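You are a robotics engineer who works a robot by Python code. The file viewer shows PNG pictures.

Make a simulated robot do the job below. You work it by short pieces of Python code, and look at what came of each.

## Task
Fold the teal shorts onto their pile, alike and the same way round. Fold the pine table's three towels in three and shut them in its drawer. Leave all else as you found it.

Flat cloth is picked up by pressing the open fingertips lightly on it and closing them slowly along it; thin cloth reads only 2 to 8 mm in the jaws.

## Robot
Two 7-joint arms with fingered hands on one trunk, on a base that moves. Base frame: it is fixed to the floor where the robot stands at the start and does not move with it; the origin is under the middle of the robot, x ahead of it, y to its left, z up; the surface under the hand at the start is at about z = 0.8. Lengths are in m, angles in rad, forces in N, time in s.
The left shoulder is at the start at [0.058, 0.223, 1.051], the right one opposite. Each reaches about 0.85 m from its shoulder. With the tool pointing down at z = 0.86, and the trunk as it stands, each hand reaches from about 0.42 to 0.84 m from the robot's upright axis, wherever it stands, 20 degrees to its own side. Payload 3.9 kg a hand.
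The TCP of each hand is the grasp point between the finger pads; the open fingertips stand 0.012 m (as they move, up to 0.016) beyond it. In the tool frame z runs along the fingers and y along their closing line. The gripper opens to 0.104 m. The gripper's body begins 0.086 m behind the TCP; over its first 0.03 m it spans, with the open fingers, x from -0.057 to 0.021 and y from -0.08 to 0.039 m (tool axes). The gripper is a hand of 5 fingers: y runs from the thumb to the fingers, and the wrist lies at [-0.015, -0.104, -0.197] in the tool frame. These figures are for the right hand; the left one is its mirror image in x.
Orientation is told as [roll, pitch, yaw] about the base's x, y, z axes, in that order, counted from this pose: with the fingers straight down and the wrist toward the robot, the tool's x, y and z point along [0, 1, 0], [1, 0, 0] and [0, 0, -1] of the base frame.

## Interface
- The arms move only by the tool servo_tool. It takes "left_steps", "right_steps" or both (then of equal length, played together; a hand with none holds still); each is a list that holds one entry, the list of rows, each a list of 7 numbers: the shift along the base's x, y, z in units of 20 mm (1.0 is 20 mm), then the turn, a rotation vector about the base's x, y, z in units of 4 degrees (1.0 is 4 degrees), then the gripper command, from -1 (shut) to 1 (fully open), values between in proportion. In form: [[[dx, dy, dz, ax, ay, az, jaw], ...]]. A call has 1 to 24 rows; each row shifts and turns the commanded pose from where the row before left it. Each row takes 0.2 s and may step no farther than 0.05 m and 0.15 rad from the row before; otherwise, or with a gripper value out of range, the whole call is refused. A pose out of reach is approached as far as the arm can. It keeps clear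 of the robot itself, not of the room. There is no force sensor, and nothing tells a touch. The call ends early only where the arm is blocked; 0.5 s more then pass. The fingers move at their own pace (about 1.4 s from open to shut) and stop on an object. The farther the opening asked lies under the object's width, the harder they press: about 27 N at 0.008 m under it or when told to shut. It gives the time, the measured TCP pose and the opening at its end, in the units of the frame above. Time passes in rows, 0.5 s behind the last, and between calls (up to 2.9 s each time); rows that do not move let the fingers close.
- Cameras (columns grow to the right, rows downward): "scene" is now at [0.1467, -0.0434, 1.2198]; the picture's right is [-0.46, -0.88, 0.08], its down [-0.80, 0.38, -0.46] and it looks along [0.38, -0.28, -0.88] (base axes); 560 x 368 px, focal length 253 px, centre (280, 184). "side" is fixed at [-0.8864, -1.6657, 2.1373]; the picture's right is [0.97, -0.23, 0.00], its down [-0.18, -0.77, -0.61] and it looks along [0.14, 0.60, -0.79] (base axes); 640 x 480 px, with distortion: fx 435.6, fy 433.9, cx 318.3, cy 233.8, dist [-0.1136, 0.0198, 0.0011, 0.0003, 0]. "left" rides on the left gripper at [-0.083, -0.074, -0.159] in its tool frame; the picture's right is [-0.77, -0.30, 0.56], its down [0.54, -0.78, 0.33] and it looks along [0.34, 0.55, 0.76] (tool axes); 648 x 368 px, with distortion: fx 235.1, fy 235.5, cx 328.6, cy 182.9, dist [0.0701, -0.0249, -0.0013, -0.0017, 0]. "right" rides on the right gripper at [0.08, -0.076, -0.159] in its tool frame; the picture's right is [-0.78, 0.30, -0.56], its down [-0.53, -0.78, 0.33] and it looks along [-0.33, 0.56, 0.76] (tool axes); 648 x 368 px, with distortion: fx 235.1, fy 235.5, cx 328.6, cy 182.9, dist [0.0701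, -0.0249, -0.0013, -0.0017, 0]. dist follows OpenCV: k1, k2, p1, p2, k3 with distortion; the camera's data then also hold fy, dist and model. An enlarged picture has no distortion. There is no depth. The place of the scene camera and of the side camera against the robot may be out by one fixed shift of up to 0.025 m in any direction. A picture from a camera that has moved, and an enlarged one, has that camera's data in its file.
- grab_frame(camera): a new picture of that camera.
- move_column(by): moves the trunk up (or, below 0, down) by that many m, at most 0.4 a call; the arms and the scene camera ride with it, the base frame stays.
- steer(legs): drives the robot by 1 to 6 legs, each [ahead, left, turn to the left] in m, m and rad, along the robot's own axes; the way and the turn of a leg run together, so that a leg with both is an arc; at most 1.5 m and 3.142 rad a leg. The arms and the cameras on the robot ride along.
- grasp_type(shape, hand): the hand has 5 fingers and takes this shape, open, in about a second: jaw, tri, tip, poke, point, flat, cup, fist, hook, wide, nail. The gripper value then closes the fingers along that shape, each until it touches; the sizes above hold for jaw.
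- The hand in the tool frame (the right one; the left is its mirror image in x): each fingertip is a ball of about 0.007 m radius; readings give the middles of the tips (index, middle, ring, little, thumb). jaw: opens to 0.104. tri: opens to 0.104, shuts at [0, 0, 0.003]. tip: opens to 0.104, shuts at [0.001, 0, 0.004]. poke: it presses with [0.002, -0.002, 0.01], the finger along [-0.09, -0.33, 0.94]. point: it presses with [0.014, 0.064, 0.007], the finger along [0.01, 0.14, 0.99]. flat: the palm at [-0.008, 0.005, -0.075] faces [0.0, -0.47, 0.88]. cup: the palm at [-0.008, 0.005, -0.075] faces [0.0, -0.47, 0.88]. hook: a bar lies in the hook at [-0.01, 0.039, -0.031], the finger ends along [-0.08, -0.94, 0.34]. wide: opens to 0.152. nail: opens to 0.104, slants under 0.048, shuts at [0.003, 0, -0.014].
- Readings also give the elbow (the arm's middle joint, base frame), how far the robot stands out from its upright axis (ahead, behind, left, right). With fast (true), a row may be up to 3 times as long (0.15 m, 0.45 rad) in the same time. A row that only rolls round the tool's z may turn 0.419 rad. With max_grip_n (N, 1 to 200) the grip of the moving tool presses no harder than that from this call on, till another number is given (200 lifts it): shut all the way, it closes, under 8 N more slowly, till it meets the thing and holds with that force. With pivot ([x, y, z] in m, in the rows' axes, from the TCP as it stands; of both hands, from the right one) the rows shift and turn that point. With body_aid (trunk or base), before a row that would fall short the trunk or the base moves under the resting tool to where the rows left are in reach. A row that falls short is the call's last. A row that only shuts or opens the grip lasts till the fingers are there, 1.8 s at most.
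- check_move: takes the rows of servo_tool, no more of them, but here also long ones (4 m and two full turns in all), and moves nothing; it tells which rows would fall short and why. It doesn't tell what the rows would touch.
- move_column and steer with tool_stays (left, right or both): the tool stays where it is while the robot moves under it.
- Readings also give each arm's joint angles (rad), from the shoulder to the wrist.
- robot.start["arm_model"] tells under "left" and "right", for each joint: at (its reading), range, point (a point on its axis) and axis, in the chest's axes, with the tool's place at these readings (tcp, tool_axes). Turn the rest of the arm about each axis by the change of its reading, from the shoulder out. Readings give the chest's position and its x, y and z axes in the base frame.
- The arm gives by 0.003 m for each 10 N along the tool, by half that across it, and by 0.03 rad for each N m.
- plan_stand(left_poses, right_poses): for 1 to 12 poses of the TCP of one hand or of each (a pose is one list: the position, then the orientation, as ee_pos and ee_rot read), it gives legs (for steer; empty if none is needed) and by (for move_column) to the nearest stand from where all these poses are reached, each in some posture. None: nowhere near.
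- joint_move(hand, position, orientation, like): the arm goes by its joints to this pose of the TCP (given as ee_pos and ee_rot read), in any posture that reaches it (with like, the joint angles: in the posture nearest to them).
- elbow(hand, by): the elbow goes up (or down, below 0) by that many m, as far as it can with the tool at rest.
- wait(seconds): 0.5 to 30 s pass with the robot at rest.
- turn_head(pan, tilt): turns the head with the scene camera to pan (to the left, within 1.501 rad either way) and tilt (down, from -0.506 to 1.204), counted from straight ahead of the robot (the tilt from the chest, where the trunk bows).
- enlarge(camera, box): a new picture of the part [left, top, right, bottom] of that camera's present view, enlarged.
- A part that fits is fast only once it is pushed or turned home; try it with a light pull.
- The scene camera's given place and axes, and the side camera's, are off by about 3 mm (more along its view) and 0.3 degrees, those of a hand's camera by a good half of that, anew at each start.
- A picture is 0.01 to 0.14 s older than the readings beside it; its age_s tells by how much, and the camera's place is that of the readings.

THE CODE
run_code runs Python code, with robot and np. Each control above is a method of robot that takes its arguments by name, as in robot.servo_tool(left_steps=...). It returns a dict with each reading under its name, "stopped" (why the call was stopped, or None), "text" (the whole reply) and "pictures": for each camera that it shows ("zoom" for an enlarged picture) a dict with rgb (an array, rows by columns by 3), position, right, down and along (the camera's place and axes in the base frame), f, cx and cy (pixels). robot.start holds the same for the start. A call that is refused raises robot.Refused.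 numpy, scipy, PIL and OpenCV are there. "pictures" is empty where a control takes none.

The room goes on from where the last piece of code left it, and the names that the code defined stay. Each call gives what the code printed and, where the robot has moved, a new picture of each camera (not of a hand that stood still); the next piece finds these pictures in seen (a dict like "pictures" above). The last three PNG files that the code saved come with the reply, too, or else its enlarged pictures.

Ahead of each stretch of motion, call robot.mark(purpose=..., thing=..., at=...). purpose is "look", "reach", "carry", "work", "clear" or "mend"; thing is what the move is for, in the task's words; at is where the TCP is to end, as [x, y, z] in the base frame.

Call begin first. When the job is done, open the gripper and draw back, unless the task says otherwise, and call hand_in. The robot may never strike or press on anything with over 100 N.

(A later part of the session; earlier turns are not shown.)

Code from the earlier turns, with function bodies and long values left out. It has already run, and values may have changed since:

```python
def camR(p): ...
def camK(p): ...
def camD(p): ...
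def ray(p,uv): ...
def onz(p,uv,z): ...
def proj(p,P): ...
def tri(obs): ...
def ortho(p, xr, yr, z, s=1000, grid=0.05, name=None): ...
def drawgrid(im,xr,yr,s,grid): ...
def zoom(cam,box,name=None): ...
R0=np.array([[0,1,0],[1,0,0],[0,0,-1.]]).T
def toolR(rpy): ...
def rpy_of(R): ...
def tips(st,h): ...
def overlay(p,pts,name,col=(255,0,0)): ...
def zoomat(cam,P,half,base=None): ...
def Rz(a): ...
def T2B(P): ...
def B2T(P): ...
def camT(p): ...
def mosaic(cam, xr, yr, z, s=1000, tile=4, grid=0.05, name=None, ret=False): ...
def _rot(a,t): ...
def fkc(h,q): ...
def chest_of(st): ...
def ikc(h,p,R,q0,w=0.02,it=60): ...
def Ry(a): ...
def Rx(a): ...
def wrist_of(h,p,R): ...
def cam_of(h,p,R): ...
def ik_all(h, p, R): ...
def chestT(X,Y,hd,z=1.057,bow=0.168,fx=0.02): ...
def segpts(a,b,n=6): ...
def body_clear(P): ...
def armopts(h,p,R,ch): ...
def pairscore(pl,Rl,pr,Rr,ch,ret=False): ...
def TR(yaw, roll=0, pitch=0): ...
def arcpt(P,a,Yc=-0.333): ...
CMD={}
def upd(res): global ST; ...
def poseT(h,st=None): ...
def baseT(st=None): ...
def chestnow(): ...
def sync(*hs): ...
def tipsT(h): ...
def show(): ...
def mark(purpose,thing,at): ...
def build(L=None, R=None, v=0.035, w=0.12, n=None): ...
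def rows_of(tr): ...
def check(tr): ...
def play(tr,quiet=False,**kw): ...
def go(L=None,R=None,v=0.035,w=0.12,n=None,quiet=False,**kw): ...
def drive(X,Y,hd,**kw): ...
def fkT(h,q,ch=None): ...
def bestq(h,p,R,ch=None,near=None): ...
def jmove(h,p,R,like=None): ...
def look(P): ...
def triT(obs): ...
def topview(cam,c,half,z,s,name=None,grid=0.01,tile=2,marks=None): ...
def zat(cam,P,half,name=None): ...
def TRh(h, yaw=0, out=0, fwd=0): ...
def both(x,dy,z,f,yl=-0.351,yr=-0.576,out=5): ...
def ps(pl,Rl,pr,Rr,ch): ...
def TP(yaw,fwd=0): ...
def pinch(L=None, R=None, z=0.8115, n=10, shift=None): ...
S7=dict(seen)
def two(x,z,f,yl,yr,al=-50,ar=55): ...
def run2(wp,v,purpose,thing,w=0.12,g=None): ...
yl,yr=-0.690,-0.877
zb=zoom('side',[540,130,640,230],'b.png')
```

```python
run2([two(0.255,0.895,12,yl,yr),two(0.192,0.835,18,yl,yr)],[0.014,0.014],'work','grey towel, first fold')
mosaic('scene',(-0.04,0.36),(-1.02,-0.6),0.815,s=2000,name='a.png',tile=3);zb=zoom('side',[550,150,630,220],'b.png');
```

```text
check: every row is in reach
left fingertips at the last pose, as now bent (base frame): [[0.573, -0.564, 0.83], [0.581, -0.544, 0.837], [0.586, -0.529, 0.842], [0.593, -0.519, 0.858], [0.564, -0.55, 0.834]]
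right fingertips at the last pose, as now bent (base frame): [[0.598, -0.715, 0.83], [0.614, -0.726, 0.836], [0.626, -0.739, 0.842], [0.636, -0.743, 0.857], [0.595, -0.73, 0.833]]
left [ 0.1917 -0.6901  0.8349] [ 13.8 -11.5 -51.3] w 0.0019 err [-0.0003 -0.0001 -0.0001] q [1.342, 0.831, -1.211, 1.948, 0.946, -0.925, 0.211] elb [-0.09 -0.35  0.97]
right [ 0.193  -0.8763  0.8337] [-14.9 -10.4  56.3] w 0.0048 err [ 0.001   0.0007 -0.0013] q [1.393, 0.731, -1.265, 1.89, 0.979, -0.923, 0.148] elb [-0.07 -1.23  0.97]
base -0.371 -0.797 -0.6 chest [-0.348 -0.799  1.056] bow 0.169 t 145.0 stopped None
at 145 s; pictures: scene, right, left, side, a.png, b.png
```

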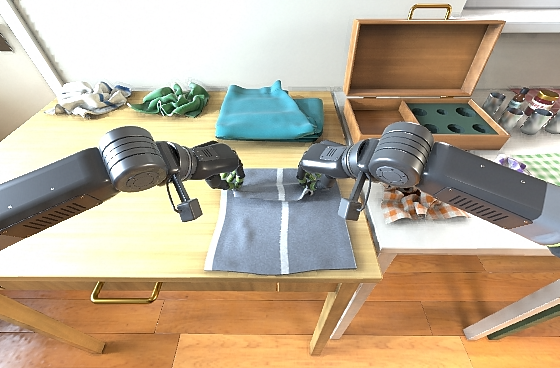

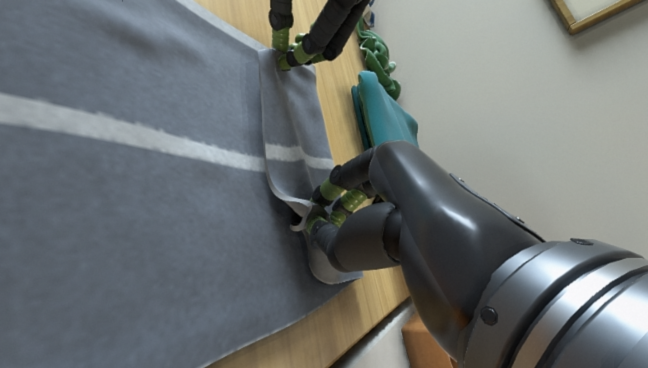

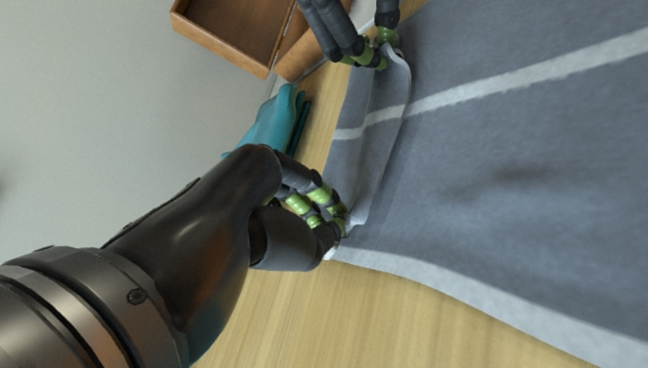

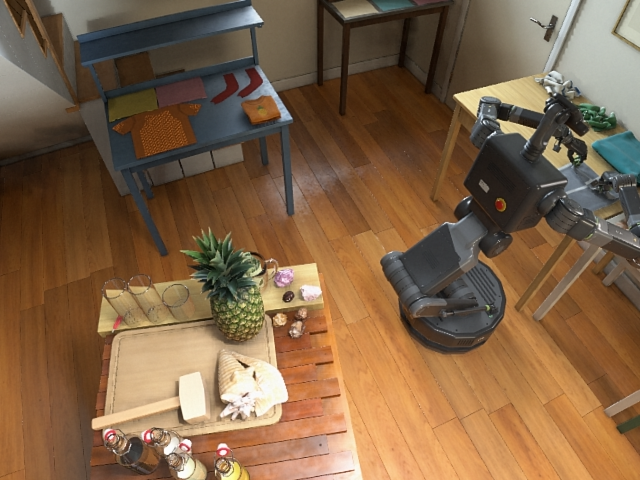

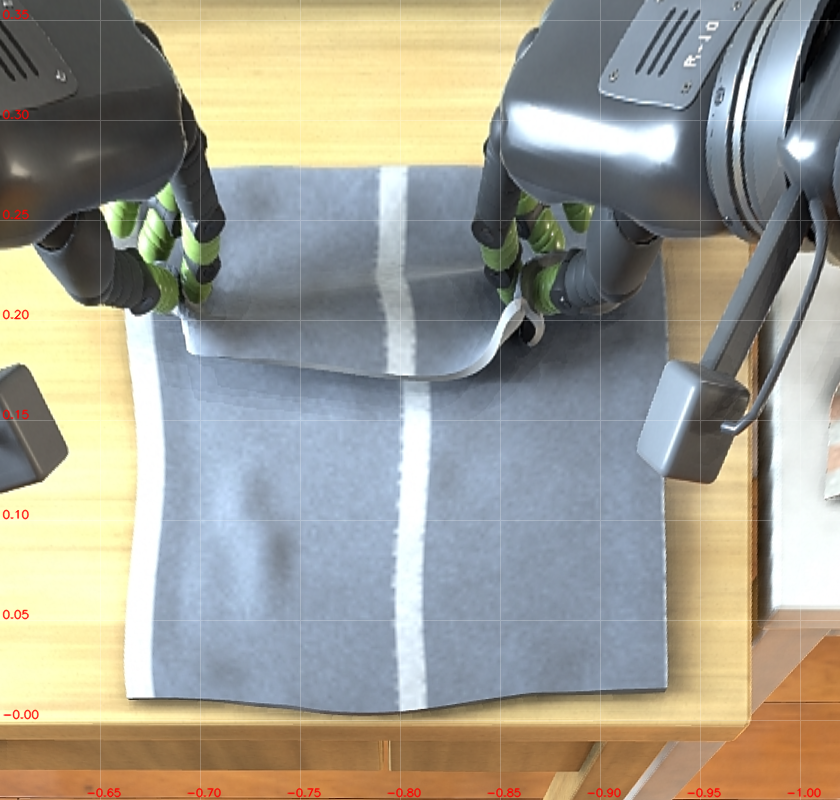

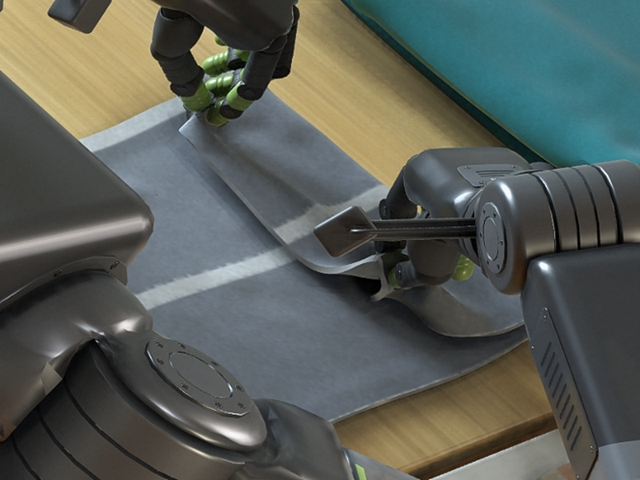

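```python
wp=[two(0.178,0.829,18,yl,yr),two(0.163,0.833,18,yl+0.02,yr-0.022),two(0.13,0.90,18,yl+0.035,yr-0.045,-40,45)]
run2(wp,[0.01,0.008,0.022],'clear','grey towel, first fold',g=[0.0,0.055,0.07])
mosaic('scene',(-0.04,0.36),(-1.02,-0.6),0.81,s=2000,name='a.png',tile=3);zb=zoom('side',[550,150,630,220],'b.png');
```

```text
check: every row is in reach
left fingertips at the last pose, as now bent (base frame): [[0.508, -0.539, 0.896], [0.514, -0.518, 0.901], [0.515, -0.503, 0.906], [0.521, -0.49, 0.921], [0.498, -0.527, 0.899]]
right fingertips at the last pose, as now bent (base frame): [[0.548, -0.77, 0.895], [0.562, -0.784, 0.901], [0.571, -0.799, 0.906], [0.58, -0.805, 0.921], [0.543, -0.783, 0.898]]
left [ 0.1306 -0.6541  0.8996] [ 11.6 -13.7 -41.5] w 0.0693 err [ 0.0006  0.0009 -0.0004] q [1.389, 1.012, -1.107, 2.243, 0.946, -1.103, 0.492] elb [-0.13 -0.31  1.  ]
right [ 0.1307 -0.9208  0.8991] [-12.9 -12.6  46.1] w 0.0708 err [ 0.0007  0.0012 -0.0009] q [1.449, 0.929, -1.168, 2.206, 0.969, -1.101, 0.443] elb [-0.11 -1.28  1.  ]
base -0.371 -0.797 -0.6 chest [-0.348 -0.799  1.057] bow 0.168 t 148.0 stopped None
at 148 s; pictures: scene, right, left, side, a.png, b.png
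```

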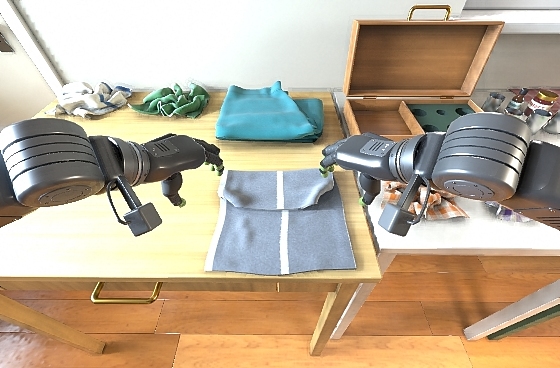

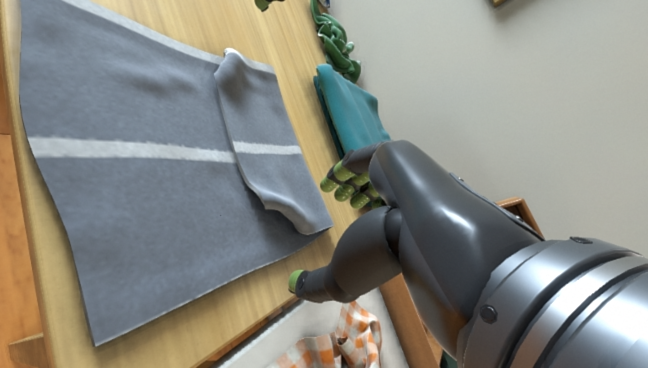

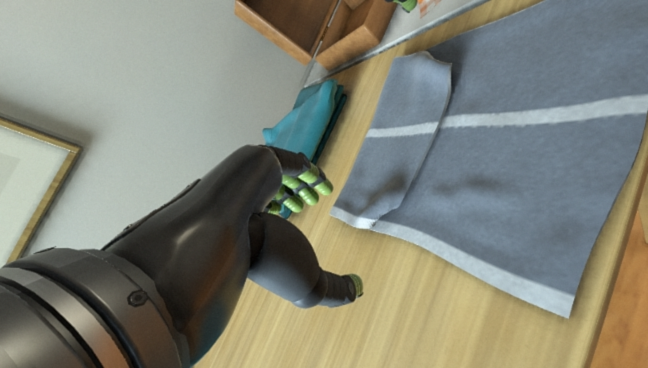

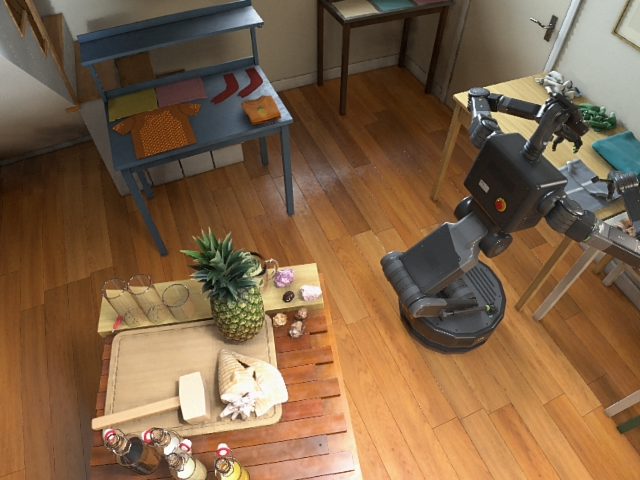

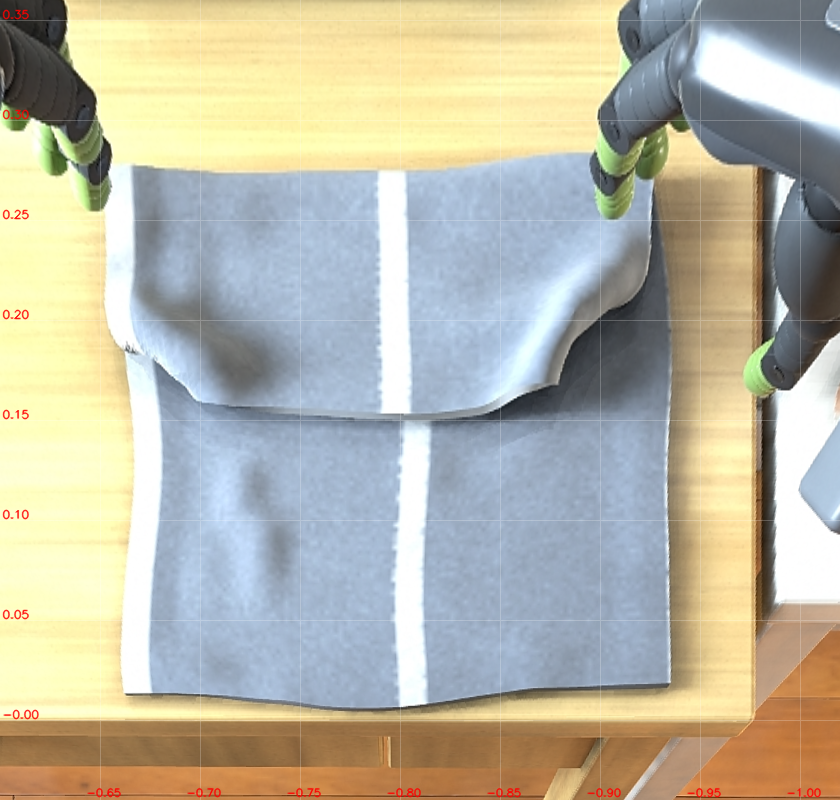

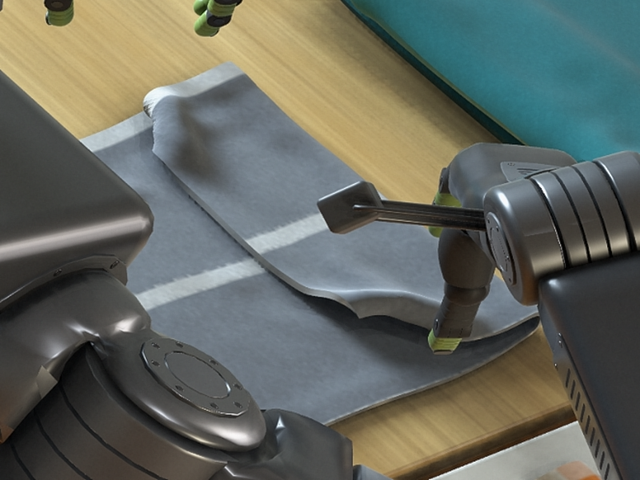

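```python
za=zoom('right',[235,160,345,250],'a.png');zb=zoom('left',[325,170,435,245],'b.png');zc=zoom('scene',[205,160,350,230],'c.png');
```

```text
at 148 s; pictures: a.png, b.png, c.png
```

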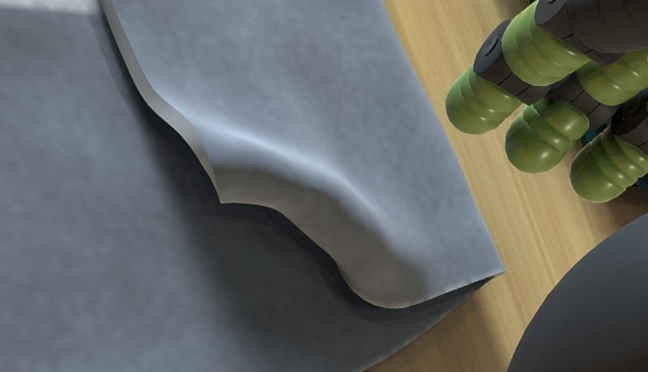

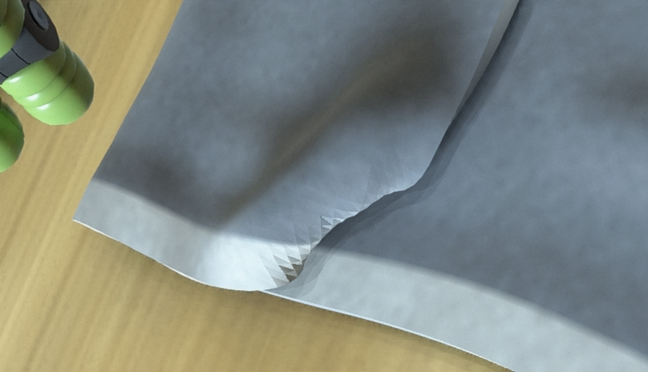

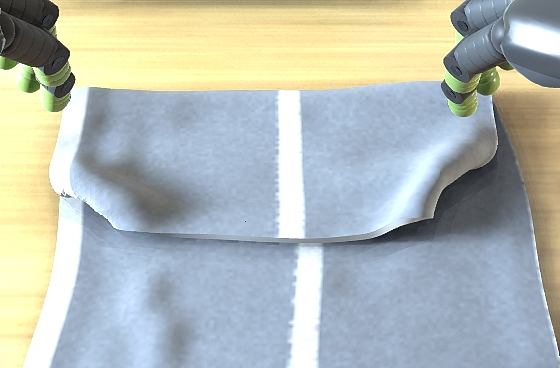

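```python
zr2=zoom('right',[195,35,345,245],'a.png');zl2=zoom('left',[325,40,475,240],'b.png')
def curve3d(pA,ptsA,pB,polyB,zr=(0.8,0.87)):
    # points in picture A against a polyline in picture B
    A,Bc=camT(pA),camT(pB);poly=np.array(polyB,float)
    dense=np.vstack([np.linspace(poly[i],poly[i+1],40) for i in range(len(poly)-1)])
    for uv in ptsA:
        zs=np.linspace(*zr,141);P=np.array([onz(A,uv,z) for z in zs]);q=proj(Bc,P)
        d=np.linalg.norm(q[:,None]-dense[None],axis=2).min(1);print(uv,P[d.argmin()].round(4),round(d.min(),1))
```

```text
at 148 s; pictures: a.png, b.png
```

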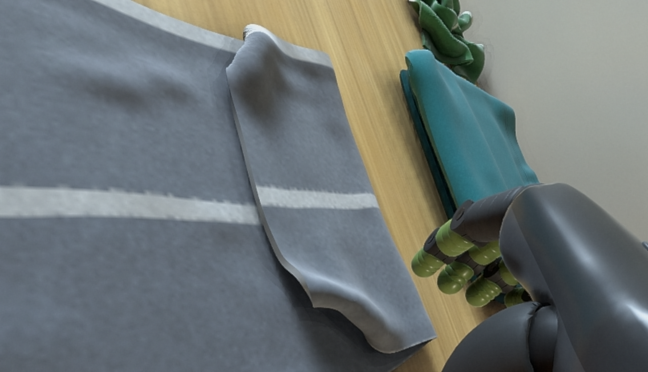

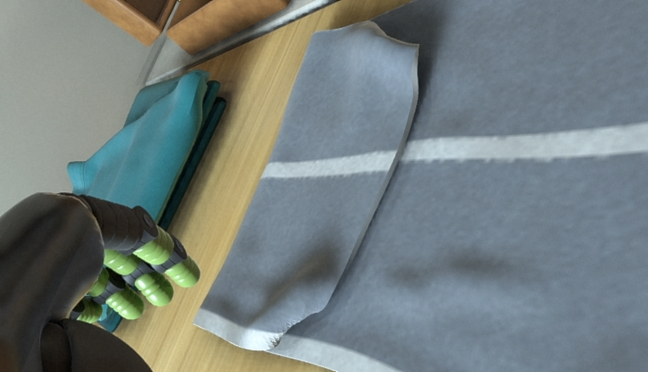

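```python
print('tip R',triT([(zr2,(313,306)),(zl2,(419,45)),(zc,(433,218))]))
print('stripe edge r',triT([(zr2,(260,206)),(zl2,(396,151)),(zc,(304,239))]))
print('stripe edge l',triT([(zr2,(255,186)),(zl2,(388,170)),(zc,(279,238))]))
print('left bend',triT([(zr2,(226,68)),(zl2,(324,309)),(zc,(119,230))]))
print('left side',triT([(zr2,(247,27)),(zl2,(270,349)),(zc,(66,194))]))
print('right side',triT([(zr2,(385,352)),(zl2,(370,21)),(zc,(488,165))]))
print('lower stripe',triT([(zr2,(434,340)),(zl2,(314,32)),(zc,(492,93))]))
print('far left',triT([(zr2,(330,55)),(zl2,(194,323)),(zc,(66,87))]))
```

```text
tip R (array([ 0.1541, -0.8779,  0.8209]), [array([ 5.5, -3.2]), array([-0.6,  1.2]), array([2.4, 6.7])])
stripe edge r (array([ 0.146 , -0.807 ,  0.8127]), [array([ 6.1, -3.4]), array([0.5, 2.1]), array([3.6, 6.2])])
stripe edge l (array([ 0.1458, -0.7935,  0.8137]), [array([ 5.6, -3.5]), array([-0.2,  2.4]), array([4.2, 6.3])])
left bend (array([ 0.1536, -0.703 ,  0.8112]), [array([ 4.9, -2. ]), array([-0.5,  2.4]), array([3.5, 5.7])])
left side (array([ 0.1727, -0.6699,  0.8209]), [array([ 3.1, -0.3]), array([-0.7,  0.3]), array([0.2, 4.4])])
right side (array([ 0.2049, -0.9176,  0.8163]), [array([ 1.8, -4.5]), array([4.4, 2.3]), array([ 4.9, -2.2])])
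lower stripe (array([ 0.2599, -0.9246,  0.8212]), [array([ 3.1, -1.9]), array([3. , 1.5]), array([1. , 0.2])])
far left (array([ 0.2554, -0.6613,  0.8237]), [array([ 2.9, -1.7]), array([-4.4,  3.7]), array([7.2, 7.7])])
at 148 s; pictures: none, as the robot has not moved
```

```python
def dirv(a): return np.array([np.cos(np.radians(a)),np.sin(np.radians(a)),0.])
def TY(yaw,f=0): return Rz(np.radians(yaw))@Ry(-np.radians(f))@R0   # tilt about the tool's own x
ML=np.array([0.167,-0.682,0.8185]);MR=np.array([0.180,-0.897,0.8185])
pl=ML+dirv(-31)*0.009;pr=MR+dirv(52)*0.008;up=np.array([0,0,0.035])
mark('mend','grey towel, tucked corners',pr)
go(L=[(pl+up,TY(-31,6),0.038),(pl,)],R=[(pr+up,TY(52,6),0.038),(pr,)],v=[0.025,0.01])
print(tipsT('left'),tipsT('right'))
zat('left',pl,70,'a.png');zat('right',pr,70,'b.png');
```

```text
left [ 0.1748 -0.6859  0.8188] [  0.   -6.2 -31. ] w 0.0374 err [0.0001 0.0007 0.0003] q [1.316, 0.806, -1.187, 1.955, 0.92, -1.096, 0.604] elb [-0.09 -0.35  0.96]
right [ 0.1853 -0.8893  0.8181] [ 0.  -6.1 51.9] w 0.0367 err [ 0.0003  0.0014 -0.0004] q [1.37, 0.733, -1.215, 1.759, 1.283, -0.965, 0.054] elb [-0.07 -1.23  0.96]
base -0.371 -0.797 -0.6 chest [-0.348 -0.799  1.057] bow 0.169 t 149.8 stopped None
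[[ 0.1927 -0.7043  0.8174]
 [ 0.2035 -0.6902  0.8179]
 [ 0.2123 -0.676   0.8218]
 [ 0.2205 -0.6639  0.8339]
 [ 0.1519 -0.6719  0.8126]] [[ 0.196  -0.8654  0.8161]
 [ 0.21   -0.8757  0.8171]
 [ 0.2238 -0.8858  0.821 ]
 [ 0.2367 -0.8936  0.8336]
 [ 0.1704 -0.9088  0.8126]]
at 150 s; pictures: scene, right, left, side, a.png, b.png
```

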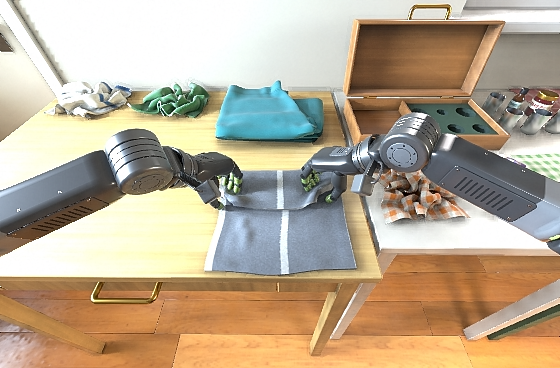

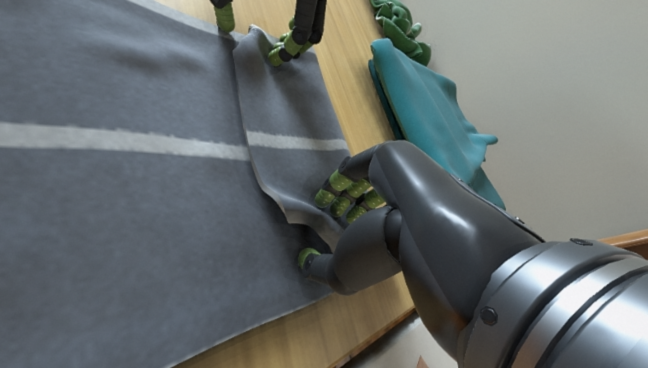

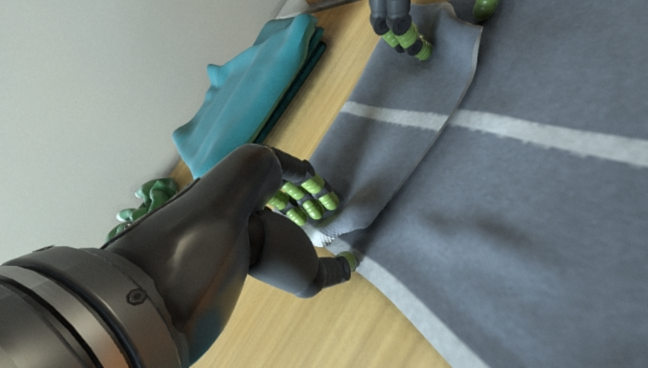

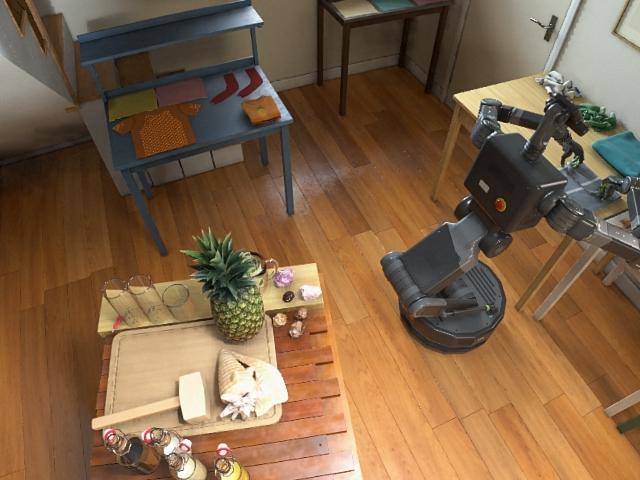

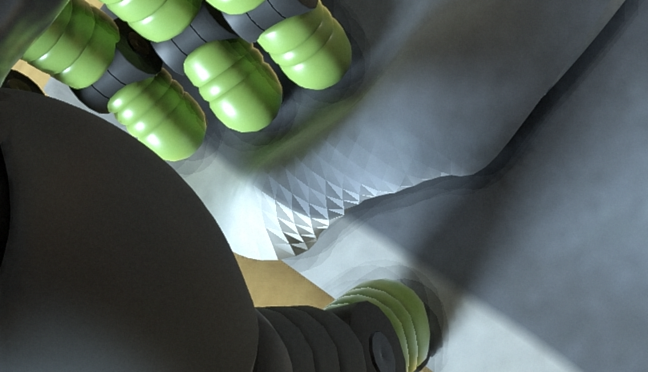

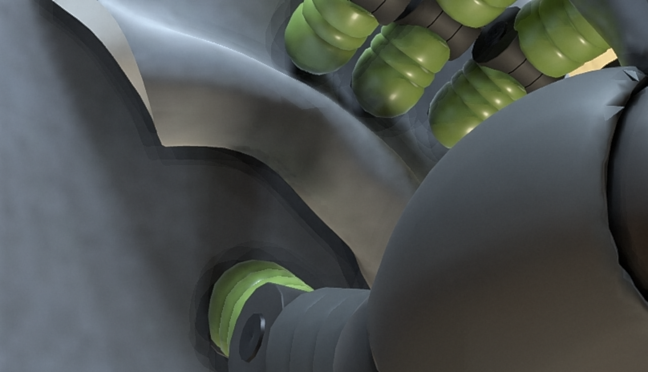

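```python
pl2=pl+dirv(-31)*0.012;pr2=pr+dirv(52)*0.012
go(L=[(pl2+[0,0,0.001],None,0.0)],R=[(pr2+[0,0,0.001],None,0.0)],n=7,max_grip_n=10)
go(L=[(pl2+[0.012,0.004,0.06],)],R=[(pr2+[0.012,-0.006,0.055],)],v=0.015)
zat('left',CMD['left'][0],90,'a.png');zat('right',CMD['right'][0],90,'b.png');zc=zoom('scene',[205,140,350,230],'c.png');
```

```text
left [ 0.1855 -0.6922  0.8192] [  0.   -6.1 -31. ] w 0.0135 err [ 0.0005  0.0006 -0.0003] q [1.326, 0.771, -1.187, 1.911, 0.923, -1.098, 0.588] elb [-0.08 -0.36  0.96]
right [ 0.1929 -0.8808  0.8187] [ 0.  -6.1 51.8] w 0.0149 err [ 0.0006  0.0005 -0.0008] q [1.379, 0.7, -1.216, 1.724, 1.278, -0.97, 0.052] elb [-0.07 -1.22  0.96]
base -0.371 -0.797 -0.6 chest [-0.347 -0.799  1.056] bow 0.169 t 151.9 stopped None
left [ 0.1973 -0.6885  0.8779] [  0.   -6.1 -31. ] w 0.0079 err [ 0.0003  0.0003 -0.0006] q [1.435, 0.754, -1.129, 1.874, 1.051, -1.194, 0.536] elb [-0.07 -0.37  0.98]
right [ 0.2048 -0.8859  0.8726] [ 0.  -6.  51.9] w 0.0122 err [ 0.0005  0.0014 -0.0009] q [1.489, 0.688, -1.189, 1.684, 1.377, -1.056, 0.028] elb [-0.05 -1.22  0.99]
base -0.371 -0.797 -0.6 chest [-0.347 -0.799  1.056] bow 0.17 t 153.4 stopped None
at 153 s; pictures: scene, right, left, side, a.png, b.png, c.png
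```

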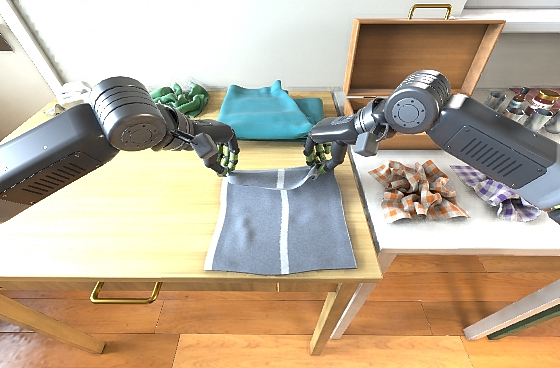

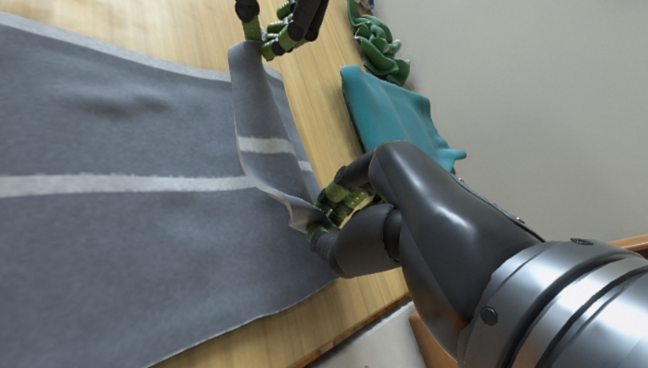

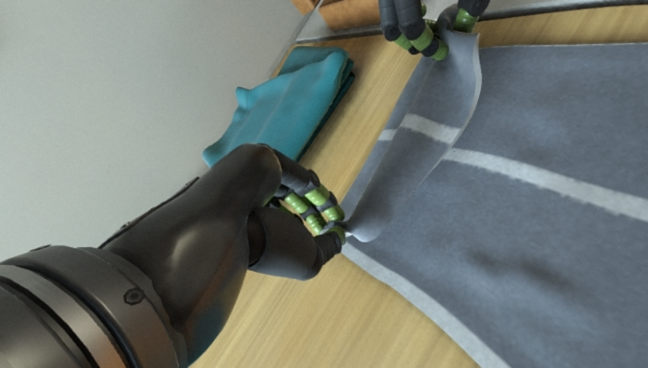

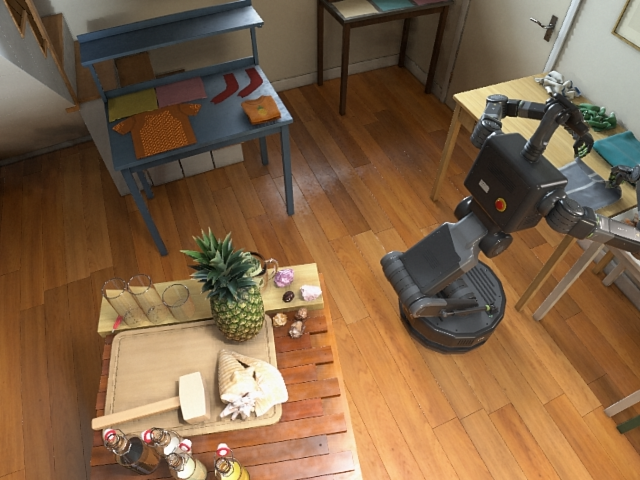

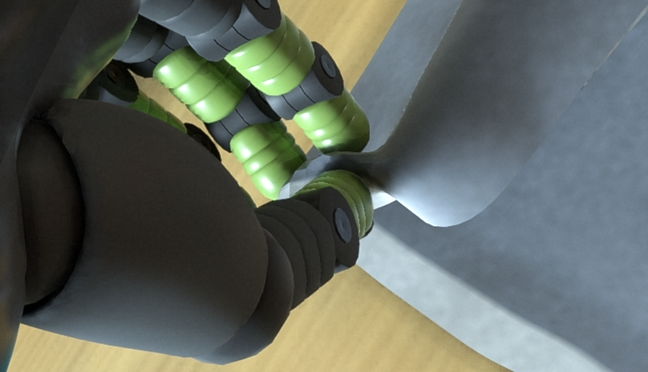

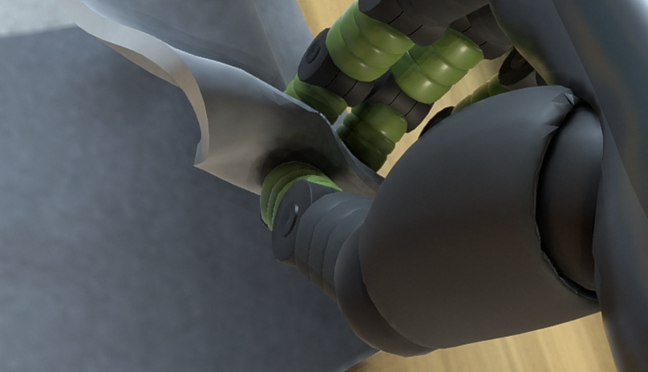

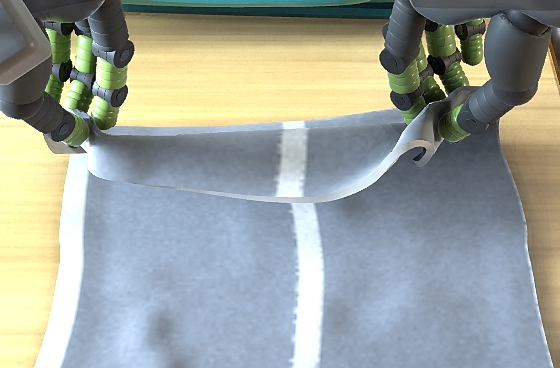

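```python
a=CMD['left'][0]-dirv(-31)*0.026+[-0.004,0,0.003];b=CMD['right'][0]-dirv(52)*0.026+[-0.004,0,0.003]
mark('clear','grey towel, first fold',b)
go(L=[(a,None,0.06),([0.12,-0.66,0.91],TY(-25,12),0.08)],R=[(b,None,0.06),([0.12,-0.925,0.91],TY(30,12),0.08)],v=[0.012,0.025])
mosaic('scene',(-0.04,0.36),(-1.02,-0.6),0.81,s=2000,name='a.png',tile=3);zb=zoom('side',[550,150,630,220],'b.png');
```

```text
left [ 0.1205 -0.6587  0.909 ] [ -0.1 -12.1 -24.7] w 0.0777 err [ 0.0005  0.0013 -0.001 ] q [1.398, 0.974, -1.063, 2.26, 0.948, -1.255, 0.822] elb [-0.12 -0.32  0.99]
right [ 0.121  -0.925   0.9089] [ -0.1 -12.3  29.8] w 0.0778 err [ 0.001  -0.     -0.0011] q [1.445, 0.941, -1.121, 2.224, 0.993, -1.185, 0.75] elb [-0.11 -1.28  1.  ]
base -0.371 -0.797 -0.6 chest [-0.349 -0.799  1.057] bow 0.167 t 155.5 stopped None
at 156 s; pictures: scene, right, left, side, a.png, b.png
```

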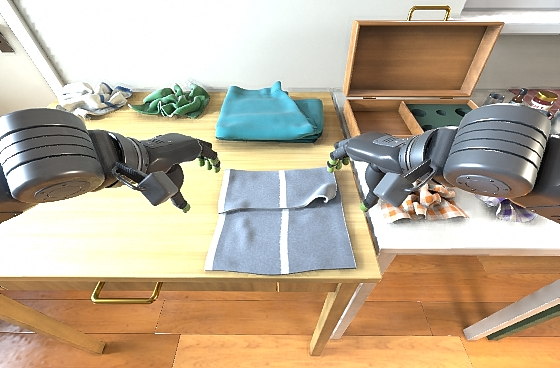

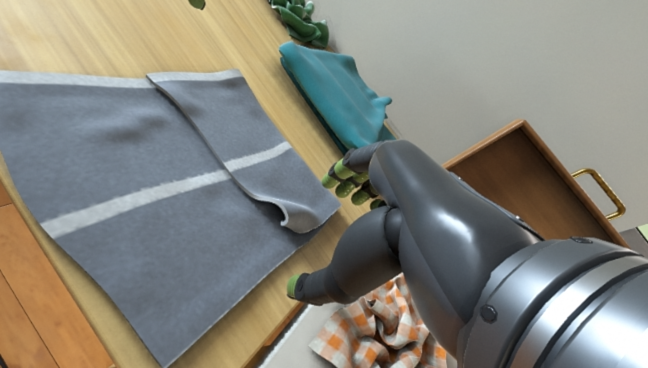

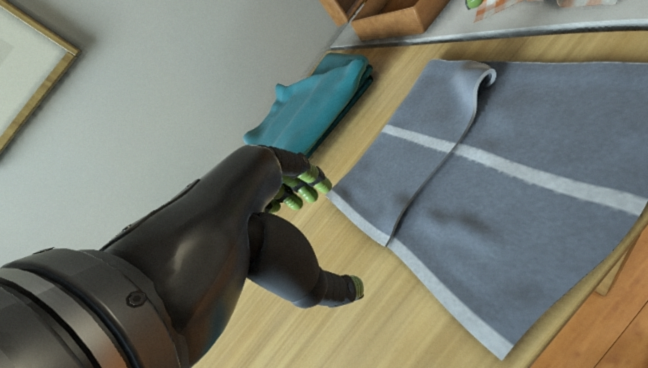

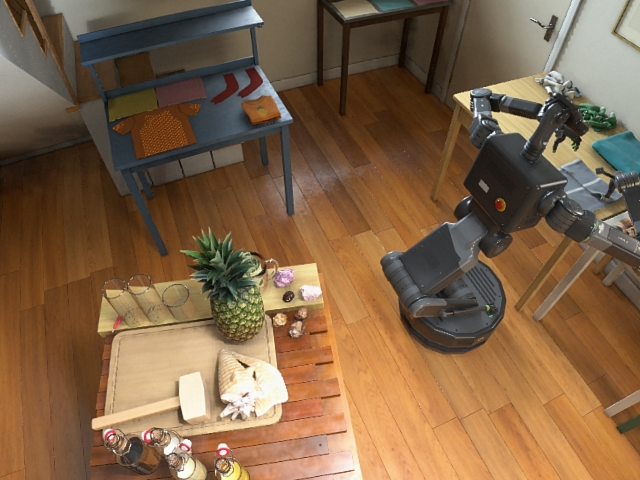

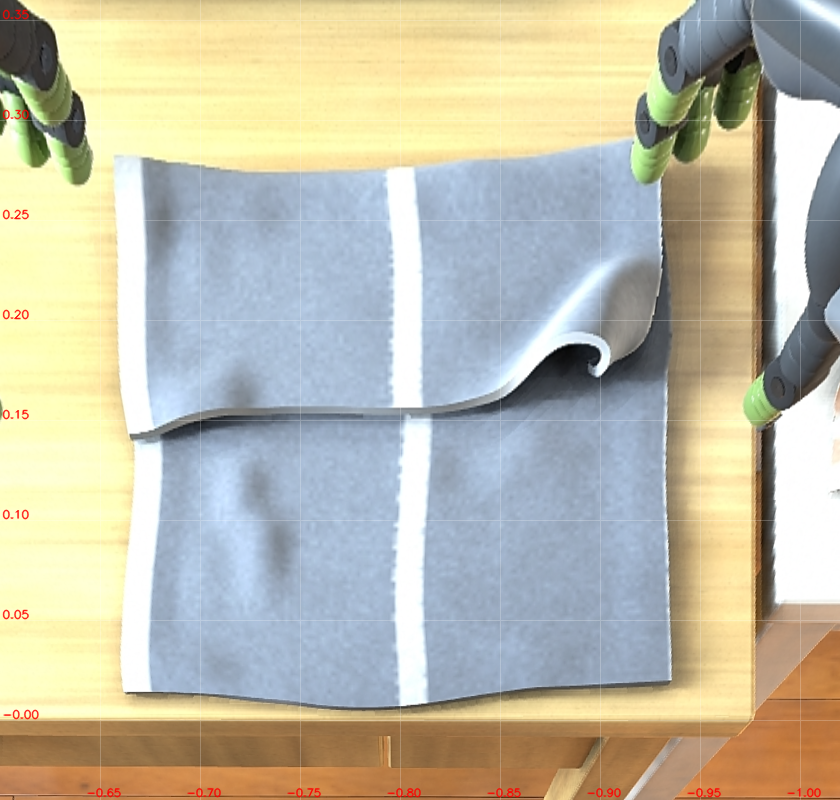

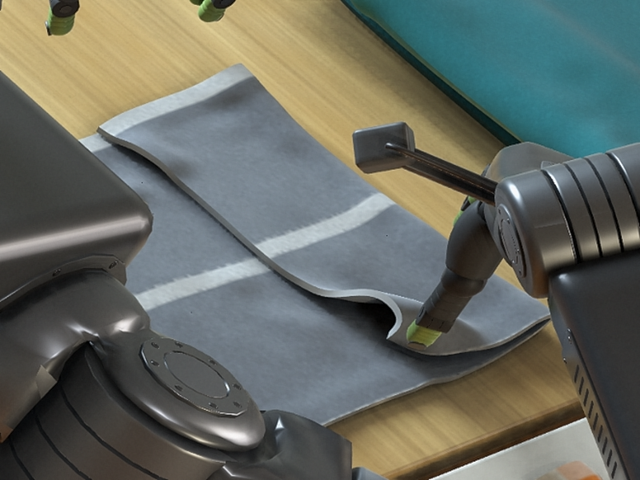

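```python
S8=dict(seen)
print('foot',triT([(S8['right'],(281,223)),(S8['left'],(491,82)),(zb,(392,335))]))
def at_thumb(h,P,R,g): return np.array(P,float)-R@np.array([0,-(g/2+0.007),0.0025])
Rt=TY(15,48);g=0.085
pts=[[0.135,-0.876,0.84],[0.155,-0.876,0.8145],[0.176,-0.878,0.814],[0.168,-0.915,0.817],[0.150,-0.955,0.822],[0.12,-0.965,0.86]]
tr=build(R=[(at_thumb('right',p,Rt,g),Rt,g) for p in pts],v=[0.025,0.012,0.01,0.01,0.012,0.02]);c=check(tr)
print(bestq('right',at_thumb('right',pts[1],Rt,g),Rt))
if 'fall short' not in c['text']:
    mark('mend','grey towel, tucked corner',tr['right'][0][-1]);play(tr)
    mosaic('scene',(-0.04,0.36),(-1.02,-0.6),0.81,s=2000,name='a.png',tile=3);zb=zoom('side',[550,150,630,220],'b.png');
```

```text
foot (array([ 0.1635, -0.8974,  0.8156]), [array([ 1.9, -0.5]), array([0.9, 0.4]), array([-2.6,  0.2])])
check: every row is in reach
right fingertips at the last pose, as now bent (base frame): [[0.601, -0.798, 0.929], [0.609, -0.813, 0.929], [0.614, -0.83, 0.932], [0.609, -0.847, 0.937], [0.547, -0.83, 0.86]]
[ 1.7938  0.6265 -2.1644  2.1467 -0.3337 -1.2999  2.0548]
left [ 0.1205 -0.6592  0.9088] [ -0.1 -12.  -24.9] w 0.0805 err [ 0.0005  0.0008 -0.0012] q [1.4, 0.972, -1.063, 2.26, 0.953, -1.257, 0.82] elb [-0.12 -0.32  0.99]
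right [ 0.1509 -0.9567  0.897 ] [  0.  -47.8  15.1] w 0.0853 err [ 0.0007  0.0002 -0.0015] q [1.002, 1.075, -1.15, 2.372, -0.246, -0.953, 1.426] elb [-0.18 -1.3   0.94]
base -0.371 -0.797 -0.6 chest [-0.348 -0.799  1.057] bow 0.168 t 160.4 stopped None
at 160 s; pictures: scene, right, side, a.png, b.png
```

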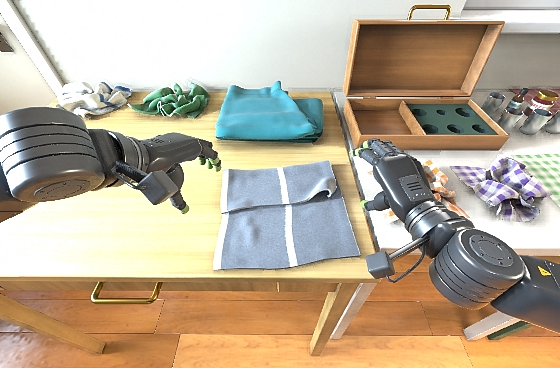

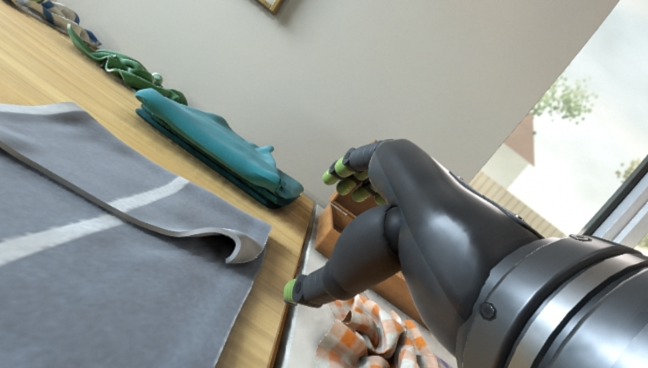

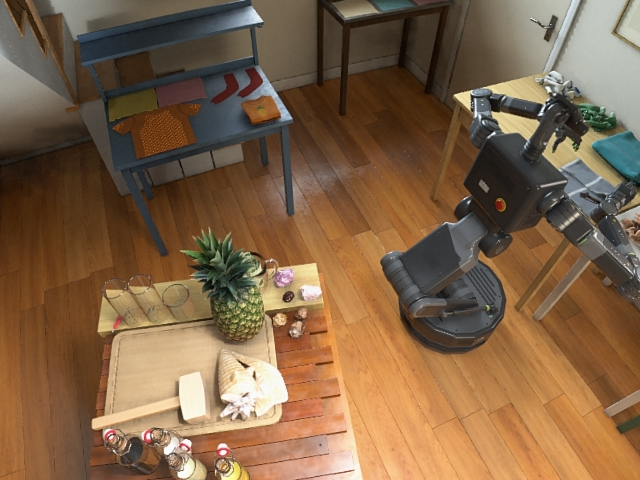

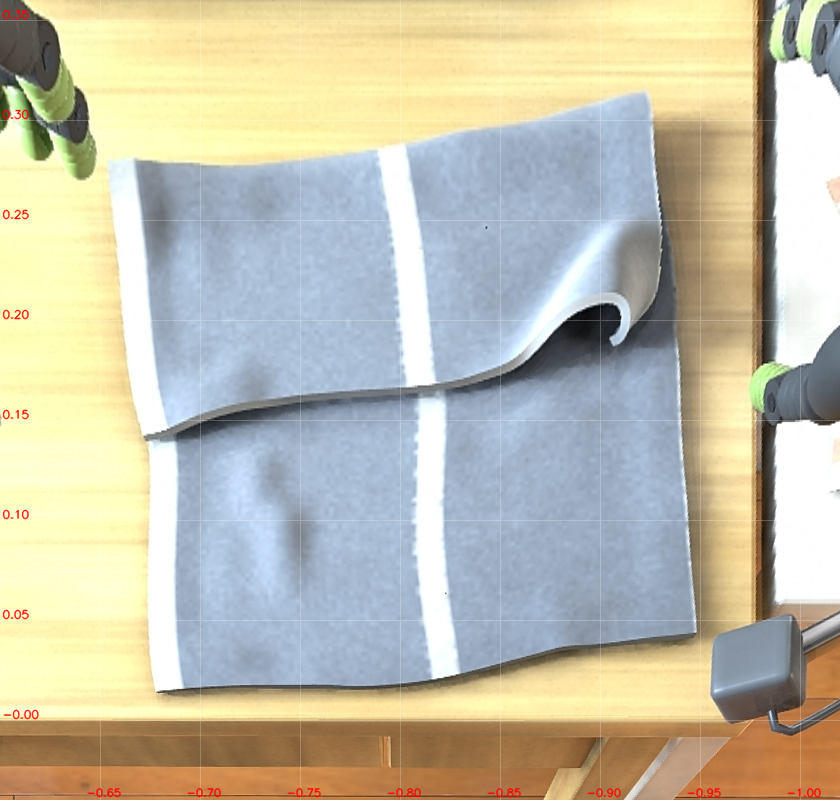

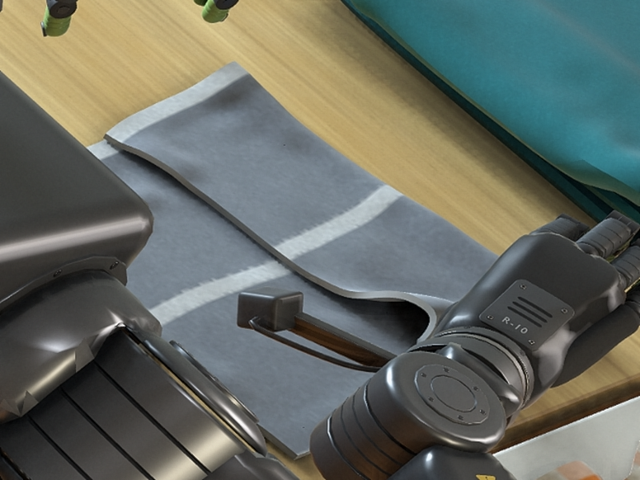

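```python
zr2=zoom('right',[165,200,310,310],'a.png');zl2=zoom('left',[430,30,540,130],'b.png');zc=zoom('scene',[285,160,355,215],'c.png')
```

```text
at 160 s; pictures: a.png, b.png, c.png
```

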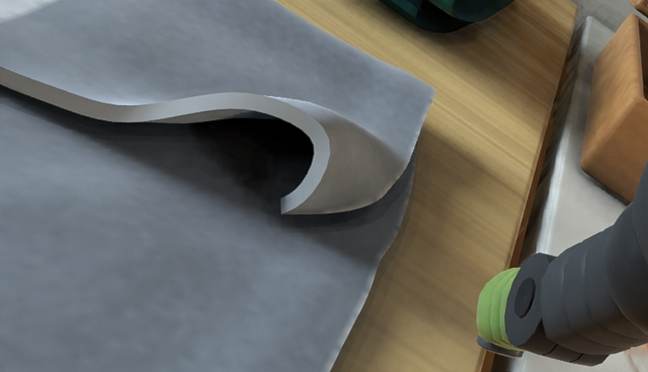

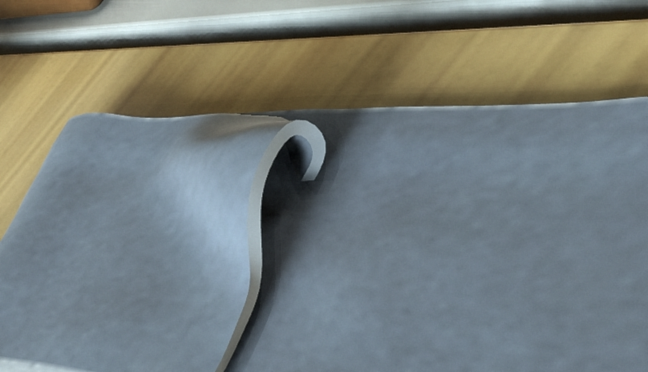

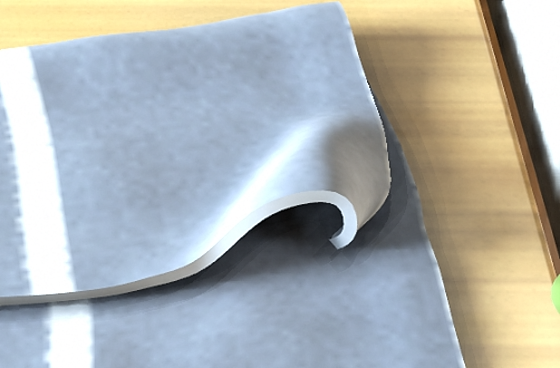

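```python
print('foot',triT([(zr2,(281,207)),(zl2,(309,180)),(zc,(335,243))]))
print('crown',triT([(zr2,(268,103)),(zl2,(290,128)),(zc,(325,196))]))
print('inner bend',triT([(zr2,(115,114)),(zl2,(254,280)),(zc,(195,266))]))
A=camT(zr2);Bc=camT(zl2)
for uv in [(322,150),(230,101),(300,118)]:
    zs=np.linspace(0.805,0.85,10);print(uv,[ (round(z,3),tuple(proj(Bc,onz(A,uv,z))[0].round().astype(int).tolist())) for z in zs])
```

```text
foot (array([ 0.1852, -0.9065,  0.8099]), [array([ 5.1, -5.4]), array([-6. ,  0.4]), array([1.9, 9.5])])
crown (array([ 0.1733, -0.8932,  0.8439]), [array([28.1, -8.4]), array([-1.2,  4.5]), array([-10.6,  15.3])])
inner bend (array([ 0.1703, -0.8589,  0.8163]), [array([ 7.5, -8.7]), array([-4.8,  4.9]), array([5.5, 8.1])])
(322, 150) [(np.float64(0.805), (189, 190)), (np.float64(0.81), (208, 180)), (np.float64(0.815), (228, 170)), (np.float64(0.82), (249, 158)), (np.float64(0.825), (272, 146)), (np.float64(0.83), (297, 134)), (np.float64(0.835), (323, 120)), (np.float64(0.84), (351, 105)), (np.float64(0.845), (382, 89)), (np.float64(0.85), (415, 72))]
(230, 101) [(np.float64(0.805), (149, 260)), (np.float64(0.81), (168, 250)), (np.float64(0.815), (189, 239)), (np.float64(0.82), (211, 227)), (np.float64(0.825), (234, 215)), (np.float64(0.83), (260, 201)), (np.float64(0.835), (287, 187)), (np.float64(0.84), (316, 171)), (np.float64(0.845), (347, 154)), (np.float64(0.85), (381, 136))]
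(300, 118) [(np.float64(0.805), (146, 215)), (np.float64(0.81), (164, 205)), (np.float64(0.815), (184, 195)), (np.float64(0.82), (205, 184)), (np.float64(0.825), (228, 172)), (np.float64(0.83), (252, 159)), (np.float64(0.835), (278, 146)), (np.float64(0.84), (306, 131)), (np.float64(0.845), (337, 115)), (np.float64(0.85), (370, 98))]
at 160 s; pictures: none, as the robot has not moved
```

```python
Rt=TY(0,54);g=0.085
pts=[[0.135,-0.885,0.845],[0.162,-0.888,0.8225],[0.190,-0.895,0.821],[0.194,-0.903,0.833],[0.190,-0.935,0.836],[0.175,-0.972,0.834],[0.13,-0.975,0.86]]
tr=build(R=[(at_thumb('right',p,Rt,g),Rt,g) for p in pts],v=[0.025,0.012,0.009,0.008,0.01,0.012,0.02]);c=check(tr)
if 'fall short' not in c['text']:
    mark('mend','grey towel, tucked corner',tr['right'][0][-1]);play(tr)
    mosaic('scene',(-0.04,0.36),(-1.02,-0.6),0.81,s=2000,name='a.png',tile=3);zr2=zoom('right',[145,180,330,320],'b.png')
```

```text
check: every row is in reach
right fingertips at the last pose, as now bent (base frame): [[0.614, -0.823, 0.938], [0.617, -0.84, 0.938], [0.617, -0.857, 0.941], [0.608, -0.874, 0.95], [0.556, -0.839, 0.857]]
left [ 0.1204 -0.659   0.9089] [ -0.1 -12.  -24.9] w 0.0805 err [ 0.0004  0.001  -0.0011] q [1.398, 0.972, -1.065, 2.258, 0.949, -1.255, 0.819] elb [-0.12 -0.32  1.  ]
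right [ 0.1576 -0.9746  0.9001] [  0.2 -53.8  -0.3] w 0.0853 err [ 0.0006  0.0004 -0.0014] q [0.93, 0.929, -1.168, 2.365, -0.496, -1.302, 1.445] elb [-0.16 -1.27  0.9 ]
base -0.371 -0.797 -0.6 chest [-0.349 -0.799  1.058] bow 0.167 t 165.1 stopped None
at 165 s; pictures: scene, right, side, a.png, b.png
```

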